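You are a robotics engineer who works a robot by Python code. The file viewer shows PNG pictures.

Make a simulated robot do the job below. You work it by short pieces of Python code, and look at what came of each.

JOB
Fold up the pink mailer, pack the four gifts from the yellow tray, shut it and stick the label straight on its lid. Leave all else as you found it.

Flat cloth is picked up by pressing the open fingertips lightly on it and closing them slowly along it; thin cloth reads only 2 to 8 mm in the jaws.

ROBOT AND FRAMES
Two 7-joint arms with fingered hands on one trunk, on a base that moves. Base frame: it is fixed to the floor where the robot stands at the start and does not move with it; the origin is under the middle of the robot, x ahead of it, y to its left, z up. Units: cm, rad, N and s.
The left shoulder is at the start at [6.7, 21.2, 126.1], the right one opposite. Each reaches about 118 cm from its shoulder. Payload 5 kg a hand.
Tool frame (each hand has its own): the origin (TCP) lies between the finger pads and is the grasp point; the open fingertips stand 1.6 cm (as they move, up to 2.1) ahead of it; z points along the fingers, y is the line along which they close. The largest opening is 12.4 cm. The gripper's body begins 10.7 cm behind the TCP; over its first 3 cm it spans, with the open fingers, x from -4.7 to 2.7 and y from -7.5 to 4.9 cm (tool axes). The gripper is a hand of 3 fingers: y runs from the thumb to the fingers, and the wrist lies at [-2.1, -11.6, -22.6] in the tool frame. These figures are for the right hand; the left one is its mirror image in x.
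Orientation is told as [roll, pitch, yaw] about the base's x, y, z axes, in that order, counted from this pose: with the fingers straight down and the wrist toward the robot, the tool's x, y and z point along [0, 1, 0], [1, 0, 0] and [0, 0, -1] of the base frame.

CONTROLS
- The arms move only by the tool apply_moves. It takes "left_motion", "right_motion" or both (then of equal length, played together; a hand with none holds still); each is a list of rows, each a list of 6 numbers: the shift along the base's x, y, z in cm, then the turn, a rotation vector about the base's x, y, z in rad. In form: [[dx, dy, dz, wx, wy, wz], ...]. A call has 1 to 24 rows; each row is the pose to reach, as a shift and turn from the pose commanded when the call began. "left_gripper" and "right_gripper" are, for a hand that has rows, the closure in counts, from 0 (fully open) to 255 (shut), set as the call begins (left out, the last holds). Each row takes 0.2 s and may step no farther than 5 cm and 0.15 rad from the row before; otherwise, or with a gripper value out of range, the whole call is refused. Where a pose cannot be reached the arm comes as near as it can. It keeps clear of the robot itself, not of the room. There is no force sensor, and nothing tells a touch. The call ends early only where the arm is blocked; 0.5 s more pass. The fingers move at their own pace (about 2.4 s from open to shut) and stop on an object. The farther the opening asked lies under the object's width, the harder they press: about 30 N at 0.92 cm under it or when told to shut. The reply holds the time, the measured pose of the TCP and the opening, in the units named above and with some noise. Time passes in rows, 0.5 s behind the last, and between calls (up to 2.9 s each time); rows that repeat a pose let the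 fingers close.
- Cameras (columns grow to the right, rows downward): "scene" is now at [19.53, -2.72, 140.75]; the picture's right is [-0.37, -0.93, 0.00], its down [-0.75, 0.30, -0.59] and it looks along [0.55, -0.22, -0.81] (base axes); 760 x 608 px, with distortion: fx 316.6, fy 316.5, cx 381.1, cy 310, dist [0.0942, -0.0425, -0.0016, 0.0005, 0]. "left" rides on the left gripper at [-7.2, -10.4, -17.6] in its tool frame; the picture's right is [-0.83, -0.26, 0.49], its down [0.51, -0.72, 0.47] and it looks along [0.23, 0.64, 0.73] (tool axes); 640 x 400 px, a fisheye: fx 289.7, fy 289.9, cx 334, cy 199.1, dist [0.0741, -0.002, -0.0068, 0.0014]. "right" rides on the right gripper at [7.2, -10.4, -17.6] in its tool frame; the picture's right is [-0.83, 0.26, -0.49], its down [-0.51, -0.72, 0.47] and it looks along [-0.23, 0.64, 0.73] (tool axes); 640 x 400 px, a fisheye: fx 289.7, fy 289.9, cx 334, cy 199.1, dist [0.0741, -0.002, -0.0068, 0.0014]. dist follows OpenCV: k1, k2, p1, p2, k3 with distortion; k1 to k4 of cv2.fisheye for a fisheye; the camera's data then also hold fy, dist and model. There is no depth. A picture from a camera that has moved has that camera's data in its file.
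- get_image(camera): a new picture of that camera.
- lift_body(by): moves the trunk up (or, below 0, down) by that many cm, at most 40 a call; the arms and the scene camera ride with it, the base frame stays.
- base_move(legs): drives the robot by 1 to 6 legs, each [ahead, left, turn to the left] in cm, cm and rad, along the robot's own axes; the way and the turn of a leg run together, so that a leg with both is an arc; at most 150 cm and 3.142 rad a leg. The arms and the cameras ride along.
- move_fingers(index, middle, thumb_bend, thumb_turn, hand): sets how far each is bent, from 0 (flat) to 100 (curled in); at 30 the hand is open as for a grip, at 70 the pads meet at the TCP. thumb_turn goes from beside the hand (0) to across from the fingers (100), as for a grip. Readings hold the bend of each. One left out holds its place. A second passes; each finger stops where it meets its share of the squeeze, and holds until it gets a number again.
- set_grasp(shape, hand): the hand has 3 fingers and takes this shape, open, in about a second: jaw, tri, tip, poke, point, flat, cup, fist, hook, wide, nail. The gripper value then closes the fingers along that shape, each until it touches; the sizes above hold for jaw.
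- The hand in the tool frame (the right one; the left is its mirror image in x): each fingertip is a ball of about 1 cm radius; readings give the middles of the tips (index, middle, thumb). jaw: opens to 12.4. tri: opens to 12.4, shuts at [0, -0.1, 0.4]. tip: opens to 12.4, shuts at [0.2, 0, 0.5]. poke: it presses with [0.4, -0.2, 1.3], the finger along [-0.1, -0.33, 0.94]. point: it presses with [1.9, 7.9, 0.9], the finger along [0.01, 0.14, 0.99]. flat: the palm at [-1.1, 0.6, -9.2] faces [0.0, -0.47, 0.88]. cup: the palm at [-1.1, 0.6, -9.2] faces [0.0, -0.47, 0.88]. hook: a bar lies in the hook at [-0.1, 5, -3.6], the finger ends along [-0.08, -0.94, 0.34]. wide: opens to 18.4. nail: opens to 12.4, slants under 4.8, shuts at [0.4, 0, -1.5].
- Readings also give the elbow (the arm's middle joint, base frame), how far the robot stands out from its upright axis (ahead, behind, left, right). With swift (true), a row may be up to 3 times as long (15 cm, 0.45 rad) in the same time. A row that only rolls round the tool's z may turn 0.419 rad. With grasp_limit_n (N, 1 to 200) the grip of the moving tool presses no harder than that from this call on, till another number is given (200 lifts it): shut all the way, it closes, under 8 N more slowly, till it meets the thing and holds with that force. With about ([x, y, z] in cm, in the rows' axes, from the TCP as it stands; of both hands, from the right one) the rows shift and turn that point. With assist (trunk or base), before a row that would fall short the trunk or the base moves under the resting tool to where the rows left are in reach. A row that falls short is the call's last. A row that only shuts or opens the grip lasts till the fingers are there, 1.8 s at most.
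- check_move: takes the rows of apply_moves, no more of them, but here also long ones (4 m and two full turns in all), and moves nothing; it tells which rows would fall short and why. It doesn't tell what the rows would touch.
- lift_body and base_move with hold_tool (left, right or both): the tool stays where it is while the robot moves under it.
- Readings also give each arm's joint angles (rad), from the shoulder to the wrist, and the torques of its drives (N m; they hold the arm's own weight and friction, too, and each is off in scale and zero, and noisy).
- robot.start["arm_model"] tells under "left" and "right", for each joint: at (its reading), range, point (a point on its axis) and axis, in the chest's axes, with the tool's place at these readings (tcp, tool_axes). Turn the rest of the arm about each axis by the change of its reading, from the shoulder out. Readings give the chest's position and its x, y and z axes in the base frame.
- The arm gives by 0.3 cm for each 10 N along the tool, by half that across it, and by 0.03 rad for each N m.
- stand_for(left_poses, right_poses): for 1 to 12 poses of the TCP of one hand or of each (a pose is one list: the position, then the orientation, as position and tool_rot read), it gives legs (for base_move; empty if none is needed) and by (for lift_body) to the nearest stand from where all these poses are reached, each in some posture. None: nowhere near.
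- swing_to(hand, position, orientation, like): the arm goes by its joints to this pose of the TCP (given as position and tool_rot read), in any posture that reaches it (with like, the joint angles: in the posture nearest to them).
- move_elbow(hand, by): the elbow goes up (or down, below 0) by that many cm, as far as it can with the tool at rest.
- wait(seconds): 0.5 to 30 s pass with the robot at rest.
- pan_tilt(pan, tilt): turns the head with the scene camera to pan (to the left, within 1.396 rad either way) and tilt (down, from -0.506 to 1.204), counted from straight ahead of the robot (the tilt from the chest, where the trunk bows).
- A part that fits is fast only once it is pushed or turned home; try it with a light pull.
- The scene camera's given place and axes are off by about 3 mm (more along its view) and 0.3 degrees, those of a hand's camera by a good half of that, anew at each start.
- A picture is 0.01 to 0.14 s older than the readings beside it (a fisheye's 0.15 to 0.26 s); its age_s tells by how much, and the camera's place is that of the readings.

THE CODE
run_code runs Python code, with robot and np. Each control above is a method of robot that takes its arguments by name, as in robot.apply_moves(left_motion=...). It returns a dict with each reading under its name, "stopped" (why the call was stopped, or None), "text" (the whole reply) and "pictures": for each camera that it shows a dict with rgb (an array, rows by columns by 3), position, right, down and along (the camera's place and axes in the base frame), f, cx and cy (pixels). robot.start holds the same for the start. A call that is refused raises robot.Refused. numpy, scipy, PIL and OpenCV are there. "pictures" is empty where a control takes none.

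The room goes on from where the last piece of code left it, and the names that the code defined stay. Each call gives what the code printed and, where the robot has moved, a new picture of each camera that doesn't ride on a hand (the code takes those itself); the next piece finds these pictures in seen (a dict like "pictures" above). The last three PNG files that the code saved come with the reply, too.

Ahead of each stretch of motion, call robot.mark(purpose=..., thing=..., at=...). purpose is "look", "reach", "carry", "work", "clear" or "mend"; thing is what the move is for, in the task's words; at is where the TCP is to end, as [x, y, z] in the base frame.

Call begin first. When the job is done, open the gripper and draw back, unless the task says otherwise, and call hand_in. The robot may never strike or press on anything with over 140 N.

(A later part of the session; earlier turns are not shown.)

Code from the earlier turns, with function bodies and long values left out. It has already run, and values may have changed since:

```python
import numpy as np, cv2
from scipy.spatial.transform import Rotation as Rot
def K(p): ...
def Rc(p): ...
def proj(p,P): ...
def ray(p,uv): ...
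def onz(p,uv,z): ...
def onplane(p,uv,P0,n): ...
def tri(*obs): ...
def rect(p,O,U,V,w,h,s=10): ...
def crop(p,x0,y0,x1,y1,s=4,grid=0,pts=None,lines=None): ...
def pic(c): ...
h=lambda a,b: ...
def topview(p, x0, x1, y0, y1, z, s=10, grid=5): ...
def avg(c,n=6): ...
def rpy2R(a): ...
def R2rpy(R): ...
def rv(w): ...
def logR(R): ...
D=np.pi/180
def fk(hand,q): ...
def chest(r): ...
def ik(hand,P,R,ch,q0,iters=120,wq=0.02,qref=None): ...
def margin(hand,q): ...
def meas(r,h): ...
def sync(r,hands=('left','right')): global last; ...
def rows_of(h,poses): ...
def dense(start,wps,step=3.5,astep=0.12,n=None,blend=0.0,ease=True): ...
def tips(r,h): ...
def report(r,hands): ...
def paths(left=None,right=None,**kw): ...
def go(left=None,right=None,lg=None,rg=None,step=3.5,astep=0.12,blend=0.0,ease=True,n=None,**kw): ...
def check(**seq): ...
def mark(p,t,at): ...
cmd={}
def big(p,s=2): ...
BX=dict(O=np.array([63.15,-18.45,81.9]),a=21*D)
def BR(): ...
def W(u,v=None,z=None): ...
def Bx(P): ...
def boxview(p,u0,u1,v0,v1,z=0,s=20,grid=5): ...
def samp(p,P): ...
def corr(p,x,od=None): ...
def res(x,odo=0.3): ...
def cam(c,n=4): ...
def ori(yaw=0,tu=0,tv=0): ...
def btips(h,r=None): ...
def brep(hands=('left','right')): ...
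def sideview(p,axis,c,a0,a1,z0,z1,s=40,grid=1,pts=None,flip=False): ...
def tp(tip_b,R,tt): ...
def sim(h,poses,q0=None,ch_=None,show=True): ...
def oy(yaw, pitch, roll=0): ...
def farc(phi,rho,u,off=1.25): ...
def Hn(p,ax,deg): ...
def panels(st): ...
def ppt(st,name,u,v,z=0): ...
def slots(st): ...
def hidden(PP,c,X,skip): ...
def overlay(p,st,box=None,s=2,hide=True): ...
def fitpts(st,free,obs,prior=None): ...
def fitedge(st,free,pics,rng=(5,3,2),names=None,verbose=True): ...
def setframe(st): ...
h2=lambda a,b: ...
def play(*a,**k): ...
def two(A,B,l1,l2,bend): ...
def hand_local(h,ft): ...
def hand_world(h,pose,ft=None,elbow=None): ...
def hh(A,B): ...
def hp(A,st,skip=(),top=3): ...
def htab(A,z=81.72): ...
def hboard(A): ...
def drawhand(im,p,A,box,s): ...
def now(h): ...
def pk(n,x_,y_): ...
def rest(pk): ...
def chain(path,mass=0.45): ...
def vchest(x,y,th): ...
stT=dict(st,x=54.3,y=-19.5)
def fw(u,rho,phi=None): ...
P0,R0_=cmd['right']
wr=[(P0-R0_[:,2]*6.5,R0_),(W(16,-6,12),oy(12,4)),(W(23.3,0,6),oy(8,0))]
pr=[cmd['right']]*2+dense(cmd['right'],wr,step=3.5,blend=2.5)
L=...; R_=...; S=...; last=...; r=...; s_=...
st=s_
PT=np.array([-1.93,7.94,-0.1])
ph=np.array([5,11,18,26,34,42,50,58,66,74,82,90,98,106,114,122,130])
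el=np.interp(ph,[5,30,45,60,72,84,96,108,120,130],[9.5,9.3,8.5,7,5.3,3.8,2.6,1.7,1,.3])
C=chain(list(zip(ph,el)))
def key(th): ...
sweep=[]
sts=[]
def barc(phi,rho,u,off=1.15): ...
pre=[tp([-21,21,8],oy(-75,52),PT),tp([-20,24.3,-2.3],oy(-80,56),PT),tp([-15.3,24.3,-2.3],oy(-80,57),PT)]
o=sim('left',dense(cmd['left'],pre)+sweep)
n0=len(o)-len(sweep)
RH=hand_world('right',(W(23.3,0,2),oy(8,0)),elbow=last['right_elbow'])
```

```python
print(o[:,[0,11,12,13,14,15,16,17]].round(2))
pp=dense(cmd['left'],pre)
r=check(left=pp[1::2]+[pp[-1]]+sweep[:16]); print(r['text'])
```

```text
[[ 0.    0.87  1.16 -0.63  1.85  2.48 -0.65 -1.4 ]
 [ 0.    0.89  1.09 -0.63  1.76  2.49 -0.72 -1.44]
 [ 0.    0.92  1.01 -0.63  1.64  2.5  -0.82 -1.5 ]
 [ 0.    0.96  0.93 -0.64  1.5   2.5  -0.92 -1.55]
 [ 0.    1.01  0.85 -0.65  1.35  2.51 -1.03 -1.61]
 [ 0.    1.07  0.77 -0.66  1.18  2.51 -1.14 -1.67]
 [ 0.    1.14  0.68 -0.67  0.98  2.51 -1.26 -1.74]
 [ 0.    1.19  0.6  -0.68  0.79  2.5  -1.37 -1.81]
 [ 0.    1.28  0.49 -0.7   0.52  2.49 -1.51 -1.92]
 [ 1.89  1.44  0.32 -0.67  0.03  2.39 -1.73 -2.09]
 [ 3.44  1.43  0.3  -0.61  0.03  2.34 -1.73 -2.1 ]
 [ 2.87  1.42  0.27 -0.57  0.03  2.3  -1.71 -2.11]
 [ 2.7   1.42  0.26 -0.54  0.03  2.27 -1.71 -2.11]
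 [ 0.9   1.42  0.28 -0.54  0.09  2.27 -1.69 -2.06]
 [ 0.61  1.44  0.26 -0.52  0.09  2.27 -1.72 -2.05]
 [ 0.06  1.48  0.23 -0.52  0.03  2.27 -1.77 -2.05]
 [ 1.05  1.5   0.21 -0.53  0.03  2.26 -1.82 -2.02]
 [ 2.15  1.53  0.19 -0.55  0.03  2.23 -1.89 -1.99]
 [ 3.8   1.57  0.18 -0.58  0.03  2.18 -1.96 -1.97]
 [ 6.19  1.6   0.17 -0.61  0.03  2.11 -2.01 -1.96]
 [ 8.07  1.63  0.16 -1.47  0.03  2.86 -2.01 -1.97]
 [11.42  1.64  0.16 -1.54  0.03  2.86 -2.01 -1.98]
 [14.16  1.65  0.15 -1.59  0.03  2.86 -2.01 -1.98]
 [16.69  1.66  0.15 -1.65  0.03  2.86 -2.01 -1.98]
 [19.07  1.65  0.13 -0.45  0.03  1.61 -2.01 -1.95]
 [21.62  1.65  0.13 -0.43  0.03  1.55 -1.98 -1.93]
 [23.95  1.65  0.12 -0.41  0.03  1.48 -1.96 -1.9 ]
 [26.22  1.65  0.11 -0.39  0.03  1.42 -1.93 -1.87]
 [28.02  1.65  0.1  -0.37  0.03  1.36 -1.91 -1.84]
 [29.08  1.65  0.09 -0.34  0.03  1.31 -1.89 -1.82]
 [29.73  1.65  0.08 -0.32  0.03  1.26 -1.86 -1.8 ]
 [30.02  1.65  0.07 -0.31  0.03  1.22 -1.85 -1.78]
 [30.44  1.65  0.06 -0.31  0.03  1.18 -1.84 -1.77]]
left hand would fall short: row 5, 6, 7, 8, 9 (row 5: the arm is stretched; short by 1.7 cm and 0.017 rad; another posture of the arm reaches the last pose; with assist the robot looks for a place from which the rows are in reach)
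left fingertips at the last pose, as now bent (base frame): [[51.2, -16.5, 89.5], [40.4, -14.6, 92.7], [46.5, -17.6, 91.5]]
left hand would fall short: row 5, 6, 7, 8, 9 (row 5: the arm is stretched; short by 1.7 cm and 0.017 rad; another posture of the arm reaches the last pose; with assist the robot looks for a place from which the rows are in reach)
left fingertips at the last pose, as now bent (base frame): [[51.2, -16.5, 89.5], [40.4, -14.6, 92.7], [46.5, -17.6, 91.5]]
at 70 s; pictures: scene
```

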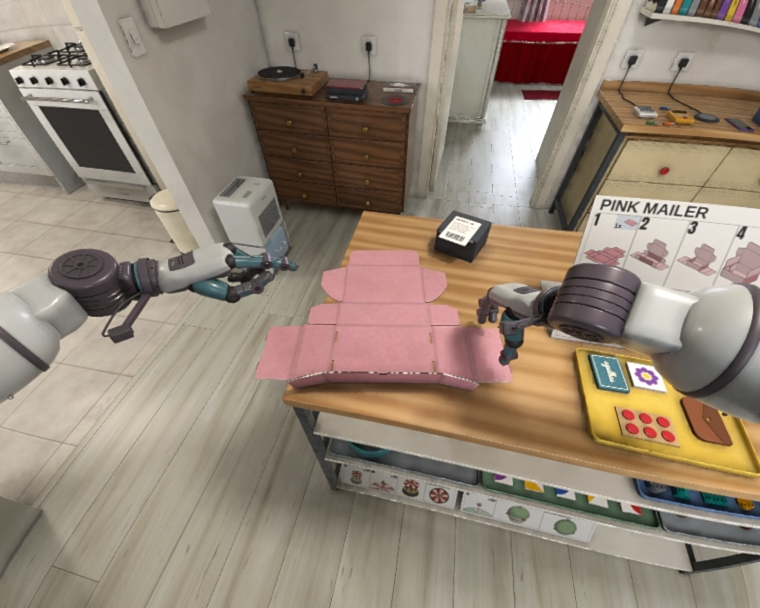

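```python
def key(th):
    u=np.interp(th,[8,18,30,45,70,100,130,150],[-15.2,-14.5,-12.3,-9.7,-8,-7,-5,-3])
    yaw=np.interp(th,[8,30,45,65,90,120,150],[-62,-72,-83,-96,-106,-104,-94])
    pit=np.interp(th,[8,30,60,90,110,130,150],[55,60,58,46,35,23,13])
    return u,yaw,pit
sweep=[];sts=[]
for phi,ell,psi,th,v,z,_ in C:
    u,yaw,pit=key(th); sweep.append(tp([u,v,z],oy(yaw,pit),PT)); sts.append(dict(st,B=phi,lid=psi))
for phi,rho,psi,pit in [(136,6.9,18,11),(141,6.5,15,10),(146,6.3,13,9)]:
    sweep.append(tp(barc(phi,rho,-2.5),oy(-92,pit),PT)); sts.append(dict(st,B=phi,lid=psi))
pre=[tp([-21,19,9],oy(-60,50),PT),tp([-20,22.3,-2.3],oy(-60,54),PT),tp([-15.3,24.6,-2.3],oy(-60,55),PT)]
pp=dense(cmd['left'],pre,blend=.8)
o=sim('left',pp+sweep); n0=len(pp); print(o[:,14].round(2))
for p in pp: A=hand_world('left',p); print('pre',hp(A,st,top=1),htab(A))
for i,(p,s1) in enumerate(zip(sweep,sts)):
    A=hand_world('left',p,elbow=o[n0+i,8:11]); m=A[0]!='index'; B_=tuple(a[m] for a in A)
    stp=(np.linalg.norm(p[0]-sweep[i-1][0]).round(1),np.linalg.norm(logR(p[1]@sweep[i-1][1].T)).round(2))
    print(s1['B'],s1['lid'],hp(tuple(a[~m] for a in A),s1,top=2),hp(B_,s1,top=2),htab(B_),[float(x) for x in stp],o[n0+i,1:8].min().round(2))
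r=robot.check_move(left_motion=rows_of('left',pp[1::2]+[pp[-1]]+sweep[:10]+sweep[11::2])); print(r['text'])
```

```text
left maxerr 0.0 min margins [1.61 0.88 1.45 0.65 0.31 0.43 1.07] elbow end [  6. -54. 106.] min z 92.0
[1.86 1.79 1.69 1.59 1.48 1.37 1.27 1.16 1.03 0.94 0.92 0.91 0.97 0.92 0.91 0.88 0.84 0.83 0.92 1.   1.14 1.24 1.33 1.41 1.49 1.57 1.64 1.69 1.72 1.74 1.75 1.75]
pre [(15.0, 'thumb', 'iL')] (16.7, 'thumb')
pre [(13.1, 'thumb', 'iL')] (15.2, 'thumb')
pre [(10.7, 'thumb', 'iL')] (13.7, 'thumb')
pre [(8.9, 'thumb', 'iL')] (12.5, 'thumb')
pre [(8.0, 'thumb', 'iL')] (11.3, 'index')
pre [(8.0, 'thumb', 'iL')] (10.0, 'index')
pre [(5.7, 'index', 'dL')] (7.6, 'index')
pre [(3.2, 'index', 'dL')] (5.7, 'index')
pre [(2.2, 'index', 'dL')] (5.0, 'index')
pre [(1.9, 'index', 'dL')] (3.7, 'index')
pre [(0.6, 'index', 'dL')] (1.5, 'index')
pre [(0.4, 'index', 'dL')] (0.8, 'index')
5.0 3.5 [(-0.7, 'index', 'dL'), (3.8, 'index', 'lid')] [(2.1, 'thumb', 'dL'), (5.0, 'middle', 'dL')] (4.1, 'thumb') [23.0, 0.95] 0.33
11.0 7.25 [(-0.7, 'index', 'dL'), (3.1, 'index', 'lid')] [(1.6, 'thumb', 'dL'), (4.6, 'middle', 'dL')] (3.9, 'thumb') [2.4, 0.09] 0.32
18.0 9.5 [(-0.9, 'index', 'dL'), (1.6, 'index', 'lid')] [(0.7, 'thumb', 'dL'), (3.6, 'middle', 'dL')] (2.9, 'thumb') [2.9, 0.08] 0.32
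26.0 12.0 [(-1.1, 'index', 'dL'), (0.3, 'index', 'lid')] [(0.6, 'thumb', 'dL'), (2.6, 'middle', 'dL')] (3.3, 'thumb') [3.2, 0.12] 0.33
34.0 17.0 [(-0.5, 'index', 'dL'), (-0.1, 'index', 'lid')] [(0.6, 'thumb', 'dL'), (1.8, 'palm', 'dL')] (5.1, 'thumb') [3.3, 0.16] 0.35
42.0 22.5 [(0.0, 'index', 'lid'), (0.1, 'index', 'dL')] [(0.7, 'thumb', 'dL'), (1.7, 'palm', 'dL')] (6.7, 'thumb') [2.8, 0.16] 0.38
50.0 27.0 [(0.1, 'index', 'lid'), (0.5, 'index', 'dL')] [(0.7, 'thumb', 'dL'), (1.9, 'thumb', 'lid')] (8.1, 'thumb') [2.5, 0.12] 0.43
58.0 31.0 [(0.1, 'index', 'lid'), (1.0, 'index', 'dL')] [(0.9, 'thumb', 'dL'), (1.7, 'thumb', 'lid')] (9.0, 'thumb') [2.1, 0.12] 0.43
66.0 33.0 [(0.1, 'index', 'lid'), (1.3, 'index', 'dL')] [(0.9, 'thumb', 'dL'), (1.5, 'thumb', 'lid')] (9.5, 'thumb') [1.9, 0.09] 0.51
74.0 33.0 [(0.0, 'index', 'lid'), (1.7, 'index', 'dL')] [(0.9, 'thumb', 'dL'), (1.2, 'thumb', 'lid')] (9.4, 'thumb') [1.5, 0.08] 0.57
82.0 32.5 [(0.0, 'index', 'lid'), (2.3, 'index', 'dL')] [(0.8, 'thumb', 'dL'), (1.0, 'thumb', 'lid')] (9.1, 'thumb') [1.3, 0.08] 0.62
90.0 31.5 [(-0.0, 'index', 'lid'), (2.1, 'index', 'B')] [(0.7, 'thumb', 'dL'), (1.1, 'thumb', 'lid')] (8.8, 'thumb') [1.1, 0.07] 0.68
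98.0 30.0 [(-0.0, 'index', 'lid'), (1.4, 'index', 'B')] [(0.7, 'thumb', 'dL'), (1.0, 'thumb', 'lid')] (8.6, 'thumb') [1.2, 0.08] 0.74
106.0 28.25 [(-0.0, 'index', 'lid'), (0.9, 'index', 'B')] [(0.6, 'thumb', 'dL'), (0.9, 'thumb', 'B')] (8.2, 'thumb') [1.1, 0.07] 0.8
114.0 26.75 [(-0.1, 'index', 'lid'), (0.5, 'index', 'B')] [(0.7, 'thumb', 'dL'), (0.7, 'thumb', 'lid')] (7.9, 'thumb') [1.2, 0.07] 0.86
122.0 24.25 [(-0.1, 'index', 'lid'), (0.2, 'index', 'B')] [(0.8, 'thumb', 'dL'), (0.8, 'thumb', 'lid')] (7.4, 'thumb') [1.0, 0.06] 0.82
130.0 20.5 [(-0.1, 'index', 'B'), (-0.1, 'index', 'lid')] [(0.9, 'thumb', 'lid'), (1.0, 'thumb', 'B')] (6.8, 'thumb') [0.9, 0.04] 0.79
136 18 [(-0.0, 'index', 'B'), (0.1, 'index', 'lid')] [(0.9, 'thumb', 'B'), (0.9, 'thumb', 'lid')] (5.9, 'thumb') [0.9, 0.05] 0.77
141 15 [(-0.1, 'index', 'B'), (0.3, 'index', 'lid')] [(1.0, 'thumb', 'B'), (1.0, 'thumb', 'lid')] (5.4, 'thumb') [0.5, 0.02] 0.77
146 13 [(-0.1, 'index', 'B'), (0.4, 'index', 'lid')] [(1.2, 'thumb', 'B'), (1.2, 'thumb', 'lid')] (5.0, 'thumb') [0.4, 0.02] 0.76
every row is in reach
left fingertips at the last pose, as now bent (base frame): [[52.2, -17.0, 86.4], [41.9, -15.3, 91.1], [47.9, -18.1, 89.0]]
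at 70 s; pictures: scene
```

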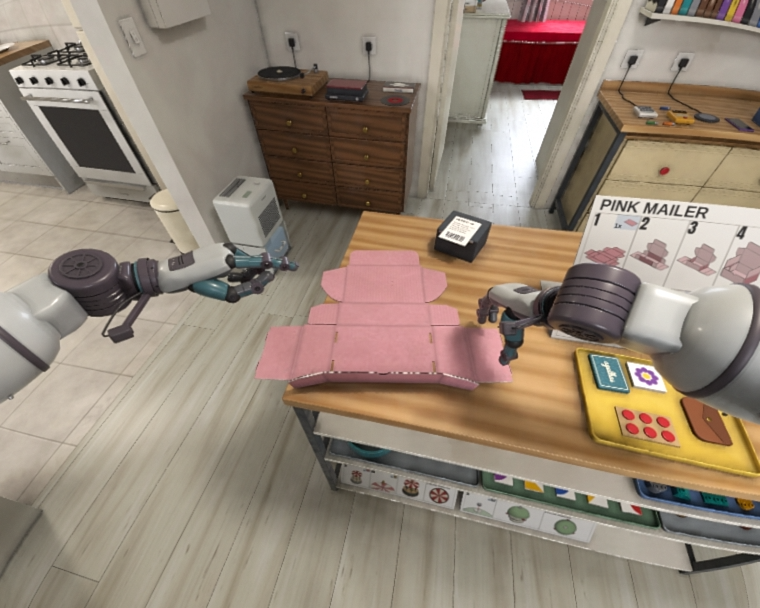

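```python
pr=dense(cmd['right'],[(W(23.3,0,1.05),oy(8,0))],n=len(pp))
mark('reach','pink mailer: lid',pp[-1][0])
r=play(left=pp,right=pr); brep()
S,L,R_=cam('scene'),cam('left'),cam('right')
overlay(S,st,(180,200,560,440),4).save('a.png'); big(L).save('b.png')
```

```text
left P [30.53  0.29 73.07] rpy [ -0.1 -55.2  40.6] err [-0.27 -0.38  0.01] [ 0.1 -0.2 -0.3] w 0.0 elb [ 19. -55.  91.] marg 0.44
right P [ 77.9  -14.77  83.84] rpy [  0.1  -0.2 108.7] err [-0.07  0.04  0.87] [ 0.2  0.1 -0.1] w 8.23 elb [124. -43. 111.] marg 0.27
left TCP [-20.48  23.72  -8.85] cmd [-20.14  24.04  -8.86] tips [[-15.66, 24.32, -2.43], [-26.54, 21.89, -5.63], [-19.87, 21.48, -3.96]] tool [[-1.87, 7.83, 0.01], [1.42, -0.88, -6.9], [-2.25, 3.68, -3.27]] bend [28.0, 100.0, 100.0, 87.0]
right TCP [23.23  0.05  1.92] cmd [23.3   0.    1.05] tips [[21.61, 5.05, 1.41], [23.97, 5.3, 1.52], [23.99, -5.23, 1.63]] tool [[0.92, 5.17, 0.53], [-1.45, 5.1, 0.42], [-0.02, -5.33, 0.27]] bend [43.0, 44.0, 44.0, 99.0]
at 73 s; pictures: scene, a.png, b.png
```

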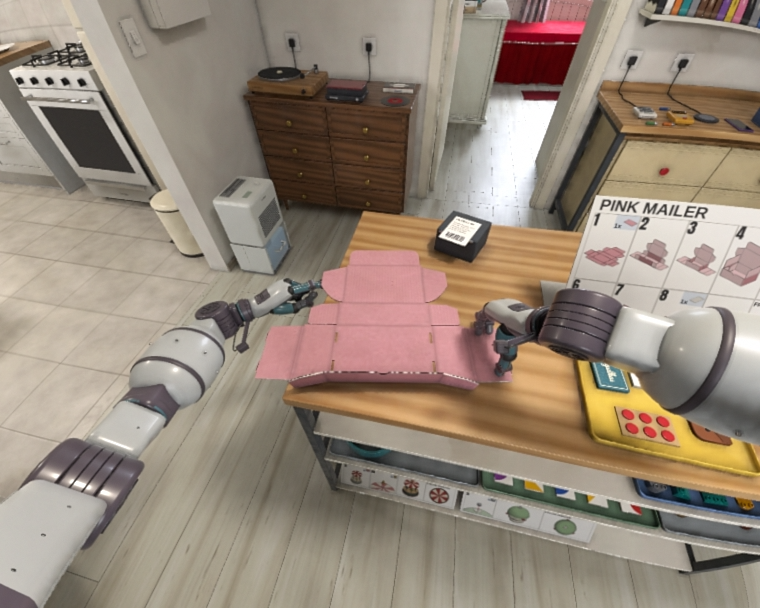

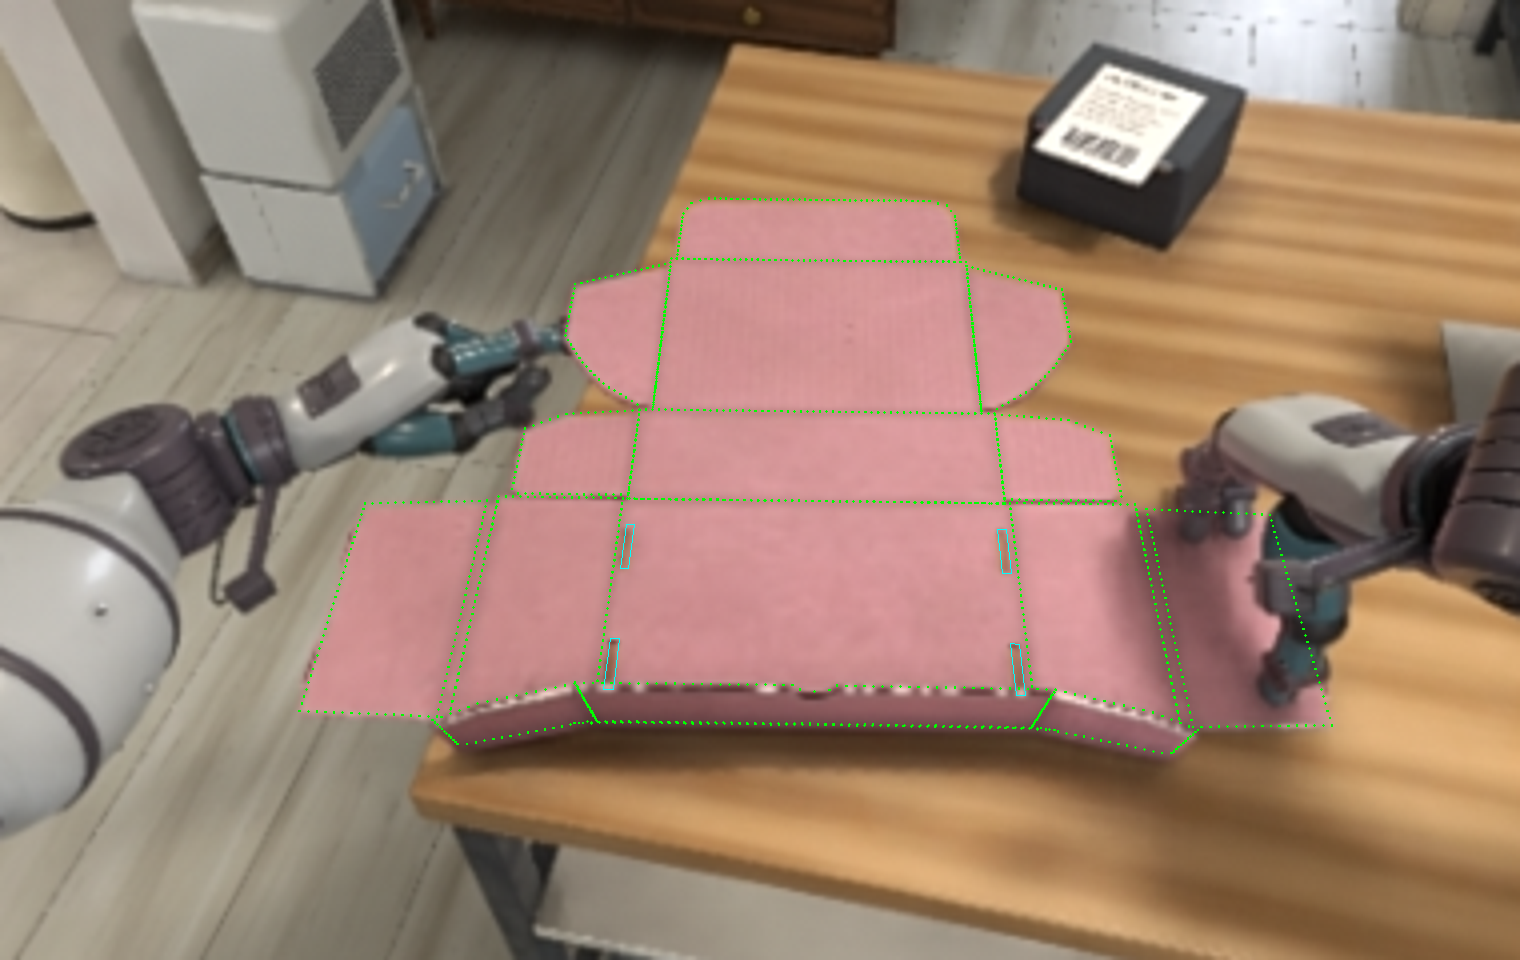

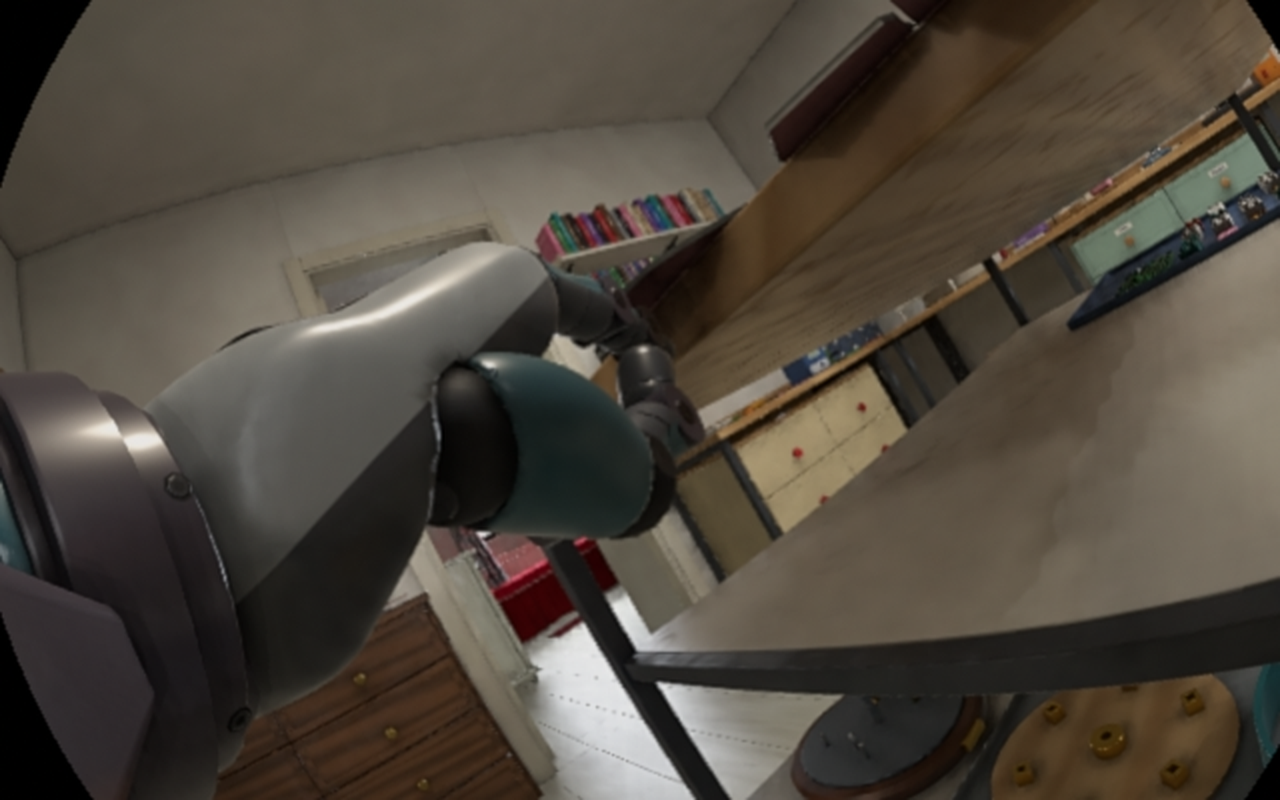

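```python
s1=dense(cmd['left'],sweep[:7],step=2.2,astep=.11); print(len(s1))
mark('work','pink mailer: back wall and lid',sweep[-1][0])
r=play(left=s1); brep(['left'])
S,L,R_=cam('scene'),cam('left'),cam('right')
s_=fitedge(sts[6],['x','y','a','B','lid','ry','rx'],[S,L,R_],rng=(6,4,2))
overlay(S,s_,(180,160,560,420),4).save('a.png'); overlay(L,s_).save('b.png'); overlay(R_,s_).save('c.png')
```

```text
12
left P [39.69 -4.19 88.74] rpy [ -0.5 -51.2   0.1] err [-0.06 -0.25  0.07] [-0.3  0.  -0.3] w 0.0 elb [ 18. -46.  99.] marg 0.42
left TCP [-12.32  17.6    6.82] cmd [-12.22  17.84   6.75] tips [[-7.85, 14.85, 12.92], [-17.86, 20.15, 10.45], [-12.98, 15.46, 11.75]] tool [[-1.87, 7.83, 0.01], [1.42, -0.88, -6.9], [-2.25, 3.68, -3.27]] bend [28.0, 100.0, 100.0, 87.0]
x=55.15(0.03) y=-19.54(0.04) a=11.03(0.18) B=53.81(3.43) lid=-9.35(4.59) ry=-0.12(0.25) rx=-2.99(0.39) | n 230 med 0.6
at 77 s; pictures: scene, a.png, b.png, c.png
```

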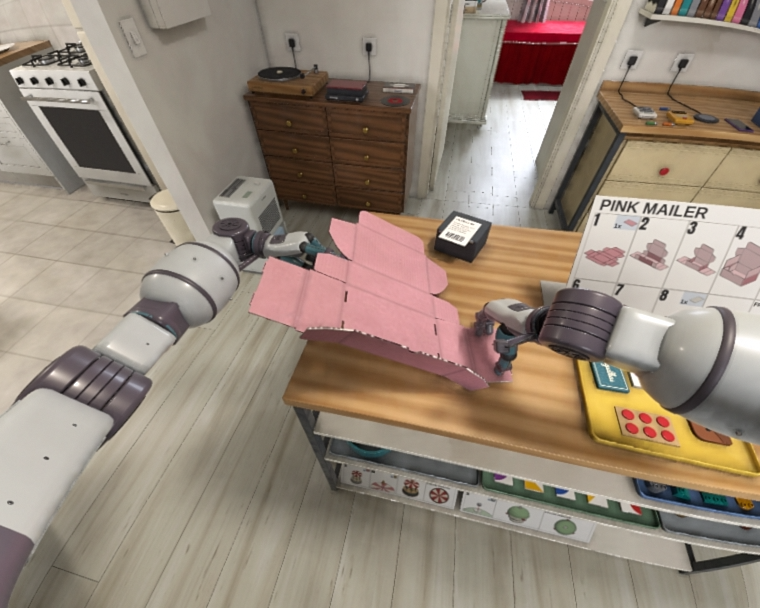

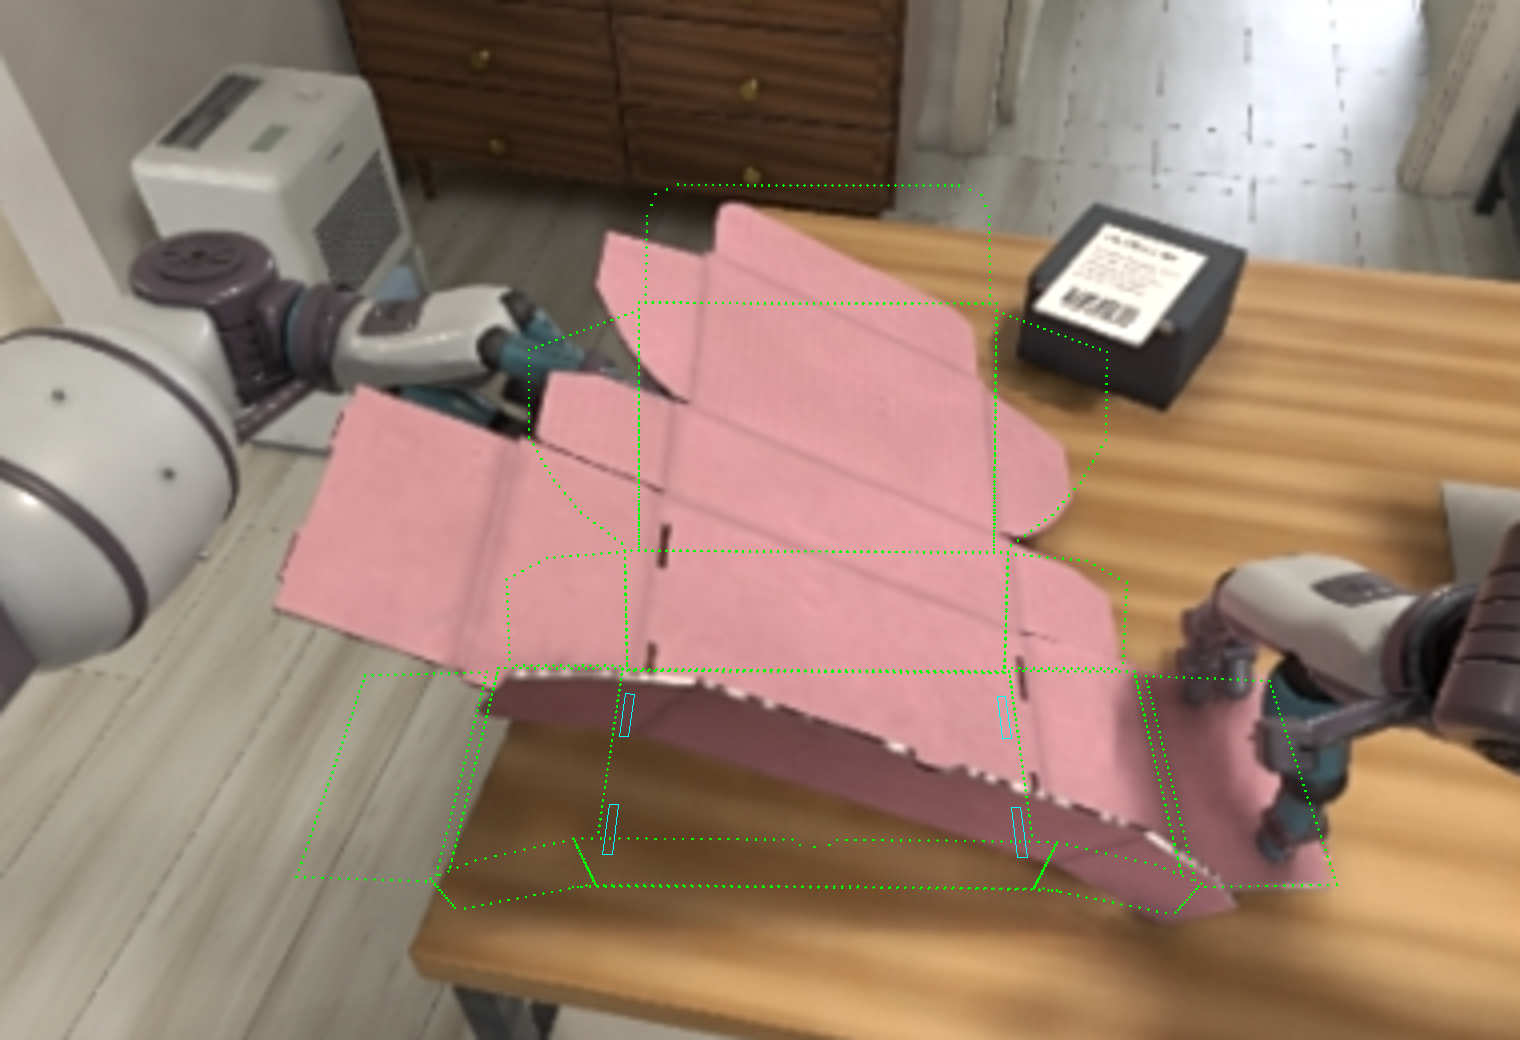

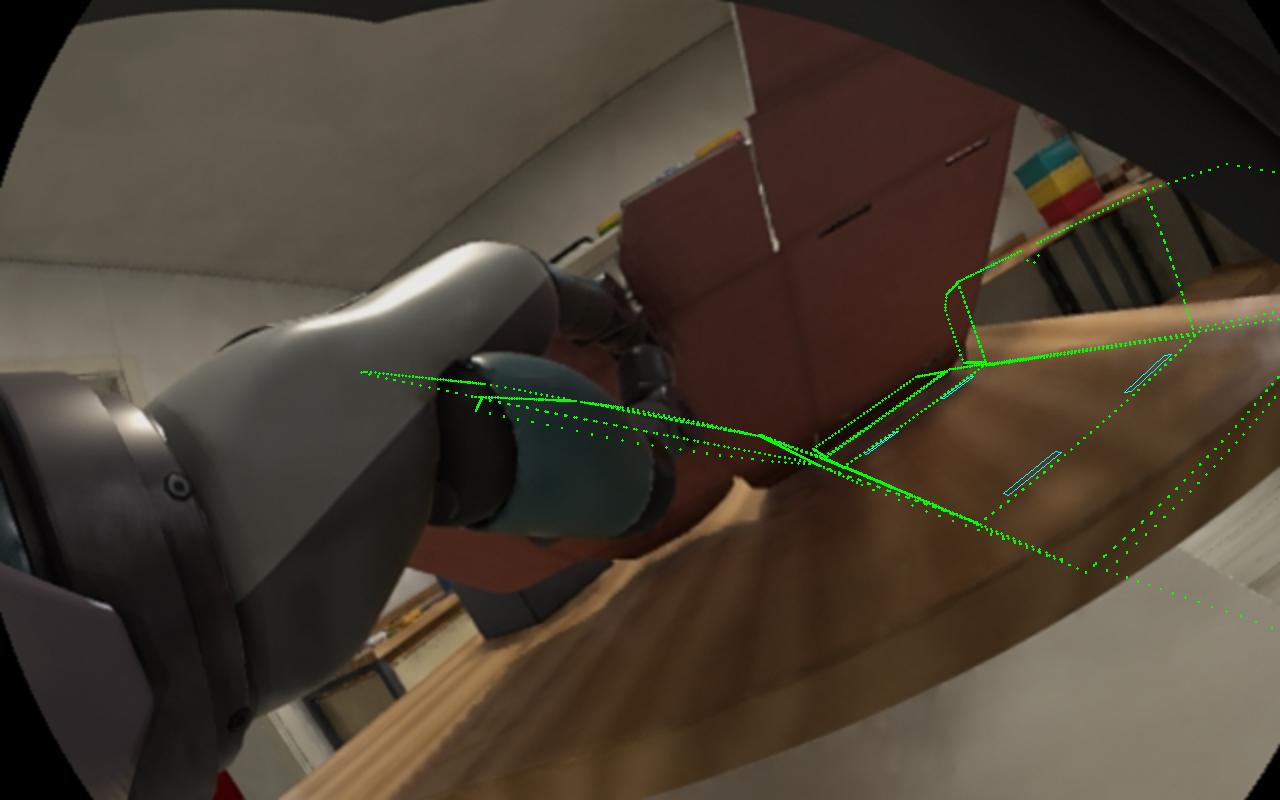

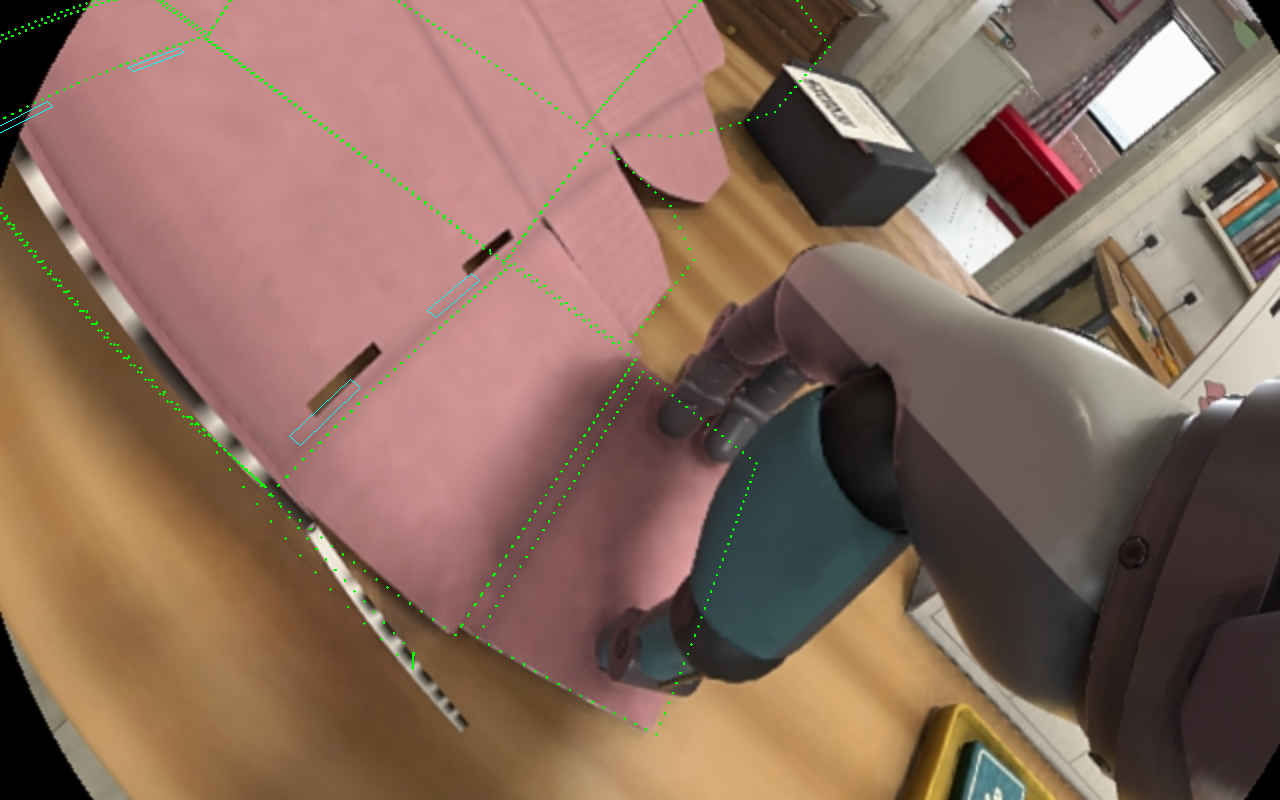

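```python
def tilted(st,o,b,B=0,lid=0):
    s=dict(st,oR=o,b1R=b,b2R=b,B=B,lid=lid); T0=panels(dict(st,oR=0,b1R=0,b2R=0))['iR'][0]; PP=panels(s)
    T=T0@np.linalg.inv(PP['iR'][0])@PP['base'][0]
    s['x'],s['y'],s['z']=T[:3,3]; w=logR(rv([0,0,-st['a']*D])@T[:3,:3])/D; s['rx'],s['ry']=w[0],w[1]
    return s
s_=tilted(st,6,11,5,2); s_=fitedge(s_,['x','y','z','ry','B','lid','oR','b1R'],[S,R_],rng=(8,6,4,2))
overlay(S,s_,(180,160,560,420),4).save('a.png')
Tb=np.linalg.inv(panels(s_)['base'][0]); print('finger in blank frame',(Tb[:3]@np.r_[tips(last,'left')[0],1]).round(1))
PT=np.array(last['left_fingertips'][0])
for z_,pit in [(4.2,50),(4.2,45),(3.6,42),(3.2,38)]:
    A=hand_world('left',tp([-8,12.9,z_],oy(-104,pit),PT)); m=A[0]!='index'
    print(z_,pit,htab(tuple(a[m] for a in A)),hp(A,dict(st,B=42),top=4))
ftR=last['right_fingertips']
for tu,v0,u0 in [(15,-2,-1),(22,-2,-1),(28,-1.5,-1),(28,-1.5,2)]:
    RH=hand_world('right',(W(u0,v0,2.0),ori(90,tu)))
    print(tu,v0,u0,[(B,hp(RH,dict(st,B=B),skip=['base','F','eFR','oR','oL'],top=1)[0]) for B in (110,118,125,132)],hp(RH,st,skip=['base','oR','oL','B'],top=1))
```

```text
x=57.18(0.02) y=-19.17(0.02) z=90.78(0.03) ry=29.13(0.07) B=0.77(0.26) lid=-0.19(0.34) oR=6.32(0.49) b1R=17.64(2.34) | n 813 med 0.26
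finger in blank frame [-10.6  15.2  -1.3]
4.2 50 (-0.3, 'thumb') [(-0.9, 'index', 'lid'), (-0.8, 'index', 'dL'), (-0.7, 'index', 'B'), (0.1, 'index', 'eBL')]
4.2 45 (0.3, 'thumb') [(-1.2, 'index', 'dL'), (-1.0, 'index', 'lid'), (-0.7, 'index', 'B'), (-0.1, 'middle', 'dL')]
3.6 42 (0.1, 'thumb') [(-1.0, 'index', 'dL'), (-0.6, 'index', 'lid'), (-0.5, 'index', 'B'), (-0.2, 'palm', 'dL')]
3.2 38 (0.2, 'thumb') [(-1.1, 'index', 'dL'), (-0.6, 'index', 'lid'), (-0.6, 'palm', 'dL'), (-0.4, 'index', 'B')]
15 -2 -1 [(110, (-1.8, 'wrist', 'tuck')), (118, (-5.1, 'wrist', 'tuck')), (125, (-2.6, 'wrist', 'tuck')), (132, (-2.3, 'palm', 'lid'))] [(3.2, 'index', 'F')]
22 -2 -1 [(110, (0.9, 'wrist', 'tuck')), (118, (-2.8, 'wrist', 'tuck')), (125, (-4.6, 'wrist', 'tuck')), (132, (-2.1, 'palm', 'lid'))] [(2.3, 'index', 'F')]
28 -1.5 -1 [(110, (2.8, 'wrist', 'tuck')), (118, (-1.0, 'wrist', 'tuck')), (125, (-4.1, 'wrist', 'tuck')), (132, (-3.3, 'wrist', 'tuck'))] [(1.9, 'index', 'F')]
28 -1.5 2 [(110, (3.5, 'wrist', 'tuck')), (118, (0.3, 'wrist', 'tuck')), (125, (-2.0, 'flange', 'tuck')), (132, (-2.8, 'flange', 'tuck'))] [(1.9, 'index', 'F')]
at 77 s; pictures: a.png
```

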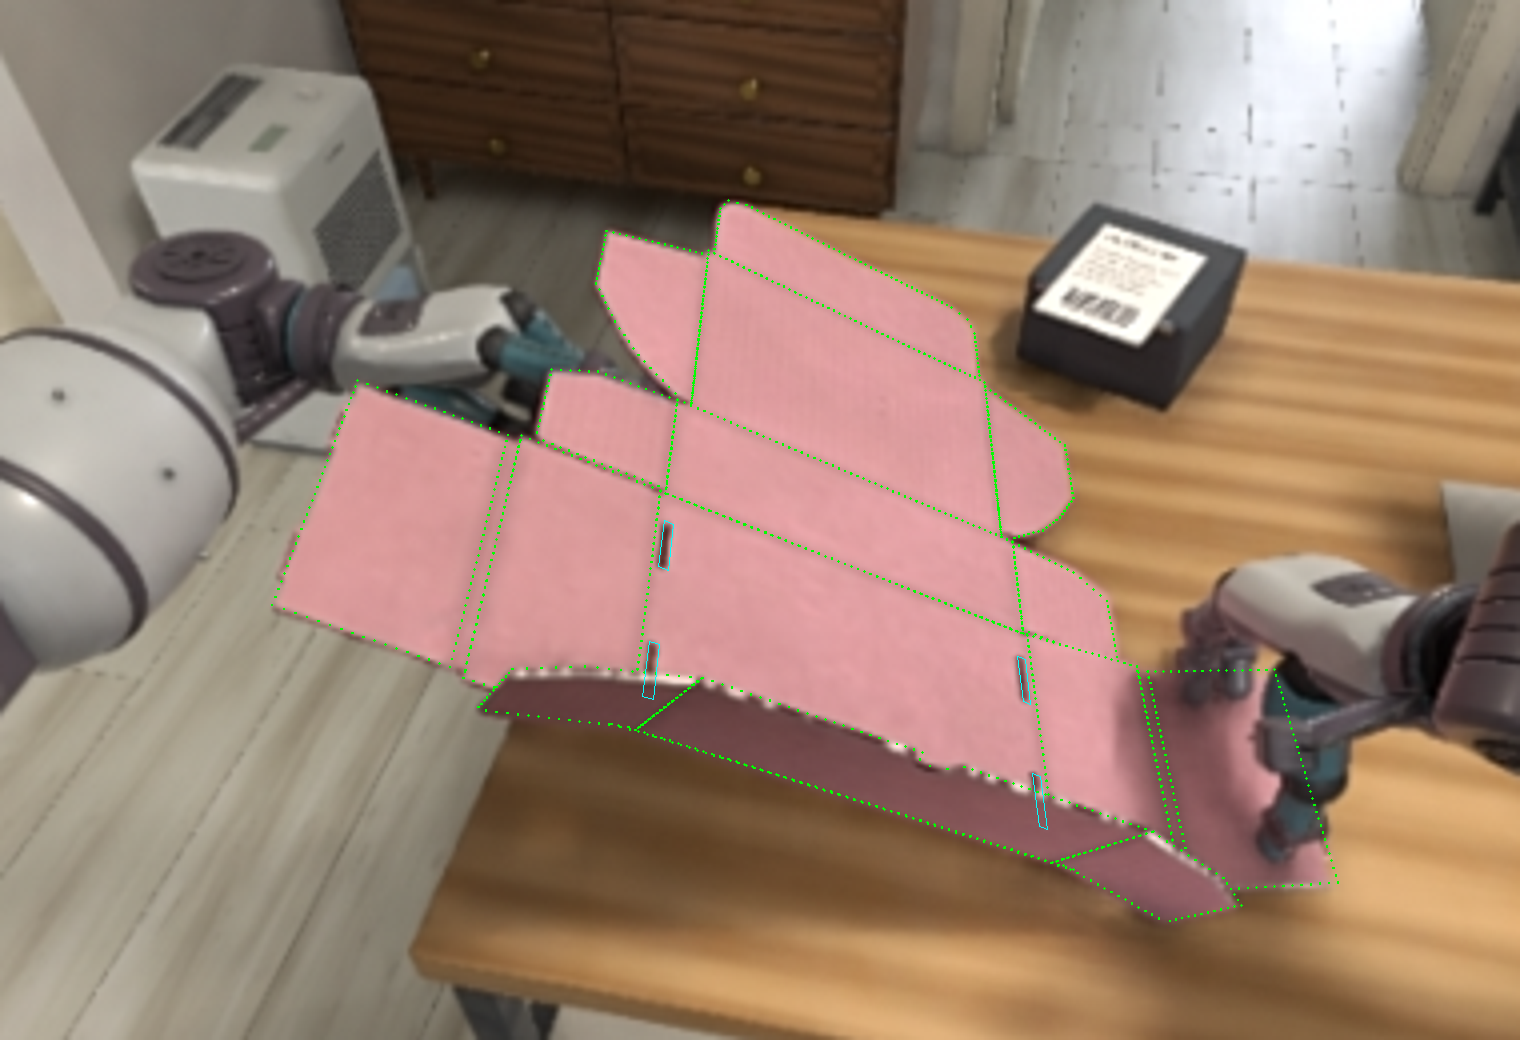

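```python
stTilt=s_
FT=lambda w:[[0.85,w/2+1,0.5],[-1.6,w/2+1,0.48],[0,-w/2-1.05,0.38]]
def holdpose(u,v,yaw,tilt,w,h='right',z=1.5):
    """index and thumb level at height z; tilt>0 leans the wrist toward the index side"""
    m=1 if h=='right' else -1
    ft=np.array(FT(w))*[m,1,1]; R=ori(yaw); R=rv(R[:,1]*(-m*tilt*D))@R
    if (R@[m,0,0])[2]>0 and tilt>0: R=ori(yaw); R=rv(R[:,1]*(m*tilt*D))@R
    d=R@(ft[0]-ft[2]); ax=np.cross(d,[0,0,1]); ax/=np.linalg.norm(ax); R=rv(-ax*np.arcsin(d[2]/np.linalg.norm(d)))@R
    return (W(u,v,z)-R@(ft[0]+ft[2])/2,R),ft
res_=[]
for w in (5,8):
  for yaw in (50,65,80,95):
    for tilt in (15,25,35):
        for v0 in (-3,-1.5,0):
            ps,ft=holdpose(1,v0,yaw,tilt,w); RH=hand_world('right',ps,ft)
            f=hp(RH,st,skip=[k for k in panels(st) if k not in ('F','eFR')],top=1)[0]
            if f[0]<0.3: continue
            for B in range(105,140,3):
                c=hp(RH,dict(st,B=B),skip=['base','F','eFR','oR','oL','iR','brR','iL','brL','eFL'],top=1)[0]
                if c[0]<0: break
            res_.append((B,w,yaw,tilt,v0,f,c))
for x_ in sorted(res_,reverse=True)[:14]: print(x_)
```

```text
(129, 8, 80, 35, -1.5, (1.0, 'thumb', 'F'), (-1.1, 'wrist', 'tuck'))
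(129, 8, 65, 35, -1.5, (0.4, 'thumb', 'F'), (-0.7, 'palm', 'lid'))
(129, 5, 80, 35, -1.5, (1.0, 'thumb', 'F'), (-0.8, 'wrist', 'tuck'))
(129, 5, 65, 35, -1.5, (0.4, 'thumb', 'F'), (-0.7, 'palm', 'lid'))
(126, 8, 95, 35, -1.5, (0.9, 'index', 'F'), (-0.8, 'flange', 'tuck'))
(126, 8, 80, 35, 0, (2.2, 'thumb', 'F'), (-1.2, 'wrist', 'tuck'))
(126, 5, 95, 35, -1.5, (1.0, 'index', 'F'), (-0.7, 'flange', 'tuck'))
(126, 5, 80, 35, 0, (2.2, 'thumb', 'F'), (-0.8, 'wrist', 'tuck'))
(126, 5, 65, 25, -3, (0.3, 'thumb', 'F'), (-0.3, 'palm', 'lid'))
(123, 8, 95, 35, 0, (2.1, 'index', 'F'), (-0.9, 'flange', 'tuck'))
(123, 8, 80, 25, -3, (1.1, 'thumb', 'F'), (-0.7, 'wrist', 'tuck'))
(123, 8, 65, 35, 0, (1.6, 'thumb', 'F'), (-0.3, 'palm', 'lid'))
(123, 8, 65, 25, -1.5, (1.6, 'thumb', 'F'), (-0.7, 'palm', 'lid'))
(123, 5, 95, 35, 0, (2.2, 'index', 'F'), (-0.8, 'flange', 'lid'))
at 77 s; pictures: none, as the robot has not moved
```

```python
wl=[tp([-8.2,13.6,8.5],oy(-102,49),PT),tp([-8,12.9,4.6],oy(-104,48),PT)]
pl=dense(cmd['left'],wl,step=1.7,blend=1)
H1,ft=holdpose(0,-2,78,30,8.3,z=0.75)
up=lambda p,dz:(p[0]+[0,0,dz],p[1])
wr=[up(cmd['right'],5),(W(12,-2,10),Rot.from_matrix([cmd['right'][1],H1[1]]).mean([.45,.55]).as_matrix()),up(H1,7),H1]
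pr=[cmd['right']]*(len(pl)-1)+dense(cmd['right'],wr,step=2.8,astep=.125,blend=1.5)
print(len(pl),len(pr)); o=sim('right',pr)
sm=tilted(st,3,4)
print([hp(hand_world('right',p),sm,top=1)[0] for p in pr[len(pl):]])
r=robot.check_move(right_motion=rows_of('right',pr[-20:])); print(r['text'][:200])
if 'every row' in r['text']:
    mark('mend','pink mailer: base',H1[0])
    r=play(left=pl,right=pr); brep()
    S,L,R_=cam('scene'),cam('left'),cam('right')
    s_=fitedge(dict(st,B=50,oR=2,b1R=5,b2R=5),['x','y','a','B','lid','F'],[S,L,R_],rng=(8,6,4,2))
    overlay(S,s_,(180,160,560,420),4).save('a.png'); overlay(L,s_).save('b.png'); overlay(R_,s_).save('c.png')
```

```text
6 23
right maxerr 0.0 min margins [1.49 1.22 1.12 0.13 2.22 0.83 1.94] elbow end [112. -33. 106.] min z 106.0
[(1.4, 'index', 'iR'), (3.7, 'index', 'iR'), (4.9, 'thumb', 'iR'), (4.5, 'thumb', 'eFR'), (4.1, 'thumb', 'eFR'), (3.7, 'thumb', 'eFR'), (3.6, 'thumb', 'eFR'), (3.5, 'thumb', 'eFR'), (3.2, 'thumb', 'F'), (3.0, 'thumb', 'F'), (3.1, 'thumb', 'F'), (3.2, 'index', 'base'), (2.0, 'index', 'base'), (-0.3, 'index', 'base'), (-0.9, 'middle', 'base'), (-1.2, 'thumb', 'base'), (-1.0, 'index', 'base')]
every row is in reach
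right fingertips at the last pose, as now bent (base frame): [[50.5, -21.4, 82.8], [50.5, -19.3, 84.1], [60.4, -20.9, 82.8]]
left P [39.63 -6.17 80.42] rpy [ -0.1 -48.   -3.2] err [-0.05 -0.33 -0.29] [-0.1  0.  -0. ] w 11.89 elb [ 20. -45.  98.] marg 0.35
right P [ 55.46 -21.33  84.38] rpy [-30.3  -3.1 178.4] err [-0.01 -0.34  1.12] [ 0.4  0.2 -0.4] w 7.99 elb [112. -33. 105.] marg 0.25
left TCP [-12.75  15.67  -1.5 ] cmd [-12.64  15.98  -1.21] tips [[-8.35, 12.7, 3.91], [-17.95, 18.43, 2.47], [-13.26, 13.48, 3.43]] tool [[-1.82, 7.36, 0.08], [1.42, -0.88, -6.9], [-2.25, 3.68, -3.27]] bend [30.0, 100.0, 100.0, 87.0]
right TCP [-0.04 -2.19  2.46] cmd [ 0.04 -1.85  1.34] tips [[-5.06, -1.37, 2.15], [-4.65, 0.41, 3.05], [5.09, -2.86, 2.12]] tool [[0.53, 5.06, 0.37], [-1.5, 5.09, 0.51], [-0.35, -5.16, 0.28]] bend [43.0, 44.0, 45.0, 100.0]
x=55.53(0.03) y=-18.56(0.02) a=7.23(0.08) B=52.05(0.97) lid=0.94(1.45) F=71.81(0.27) | n 680 med 0.68
at 83 s; pictures: scene, a.png, b.png, c.png
```

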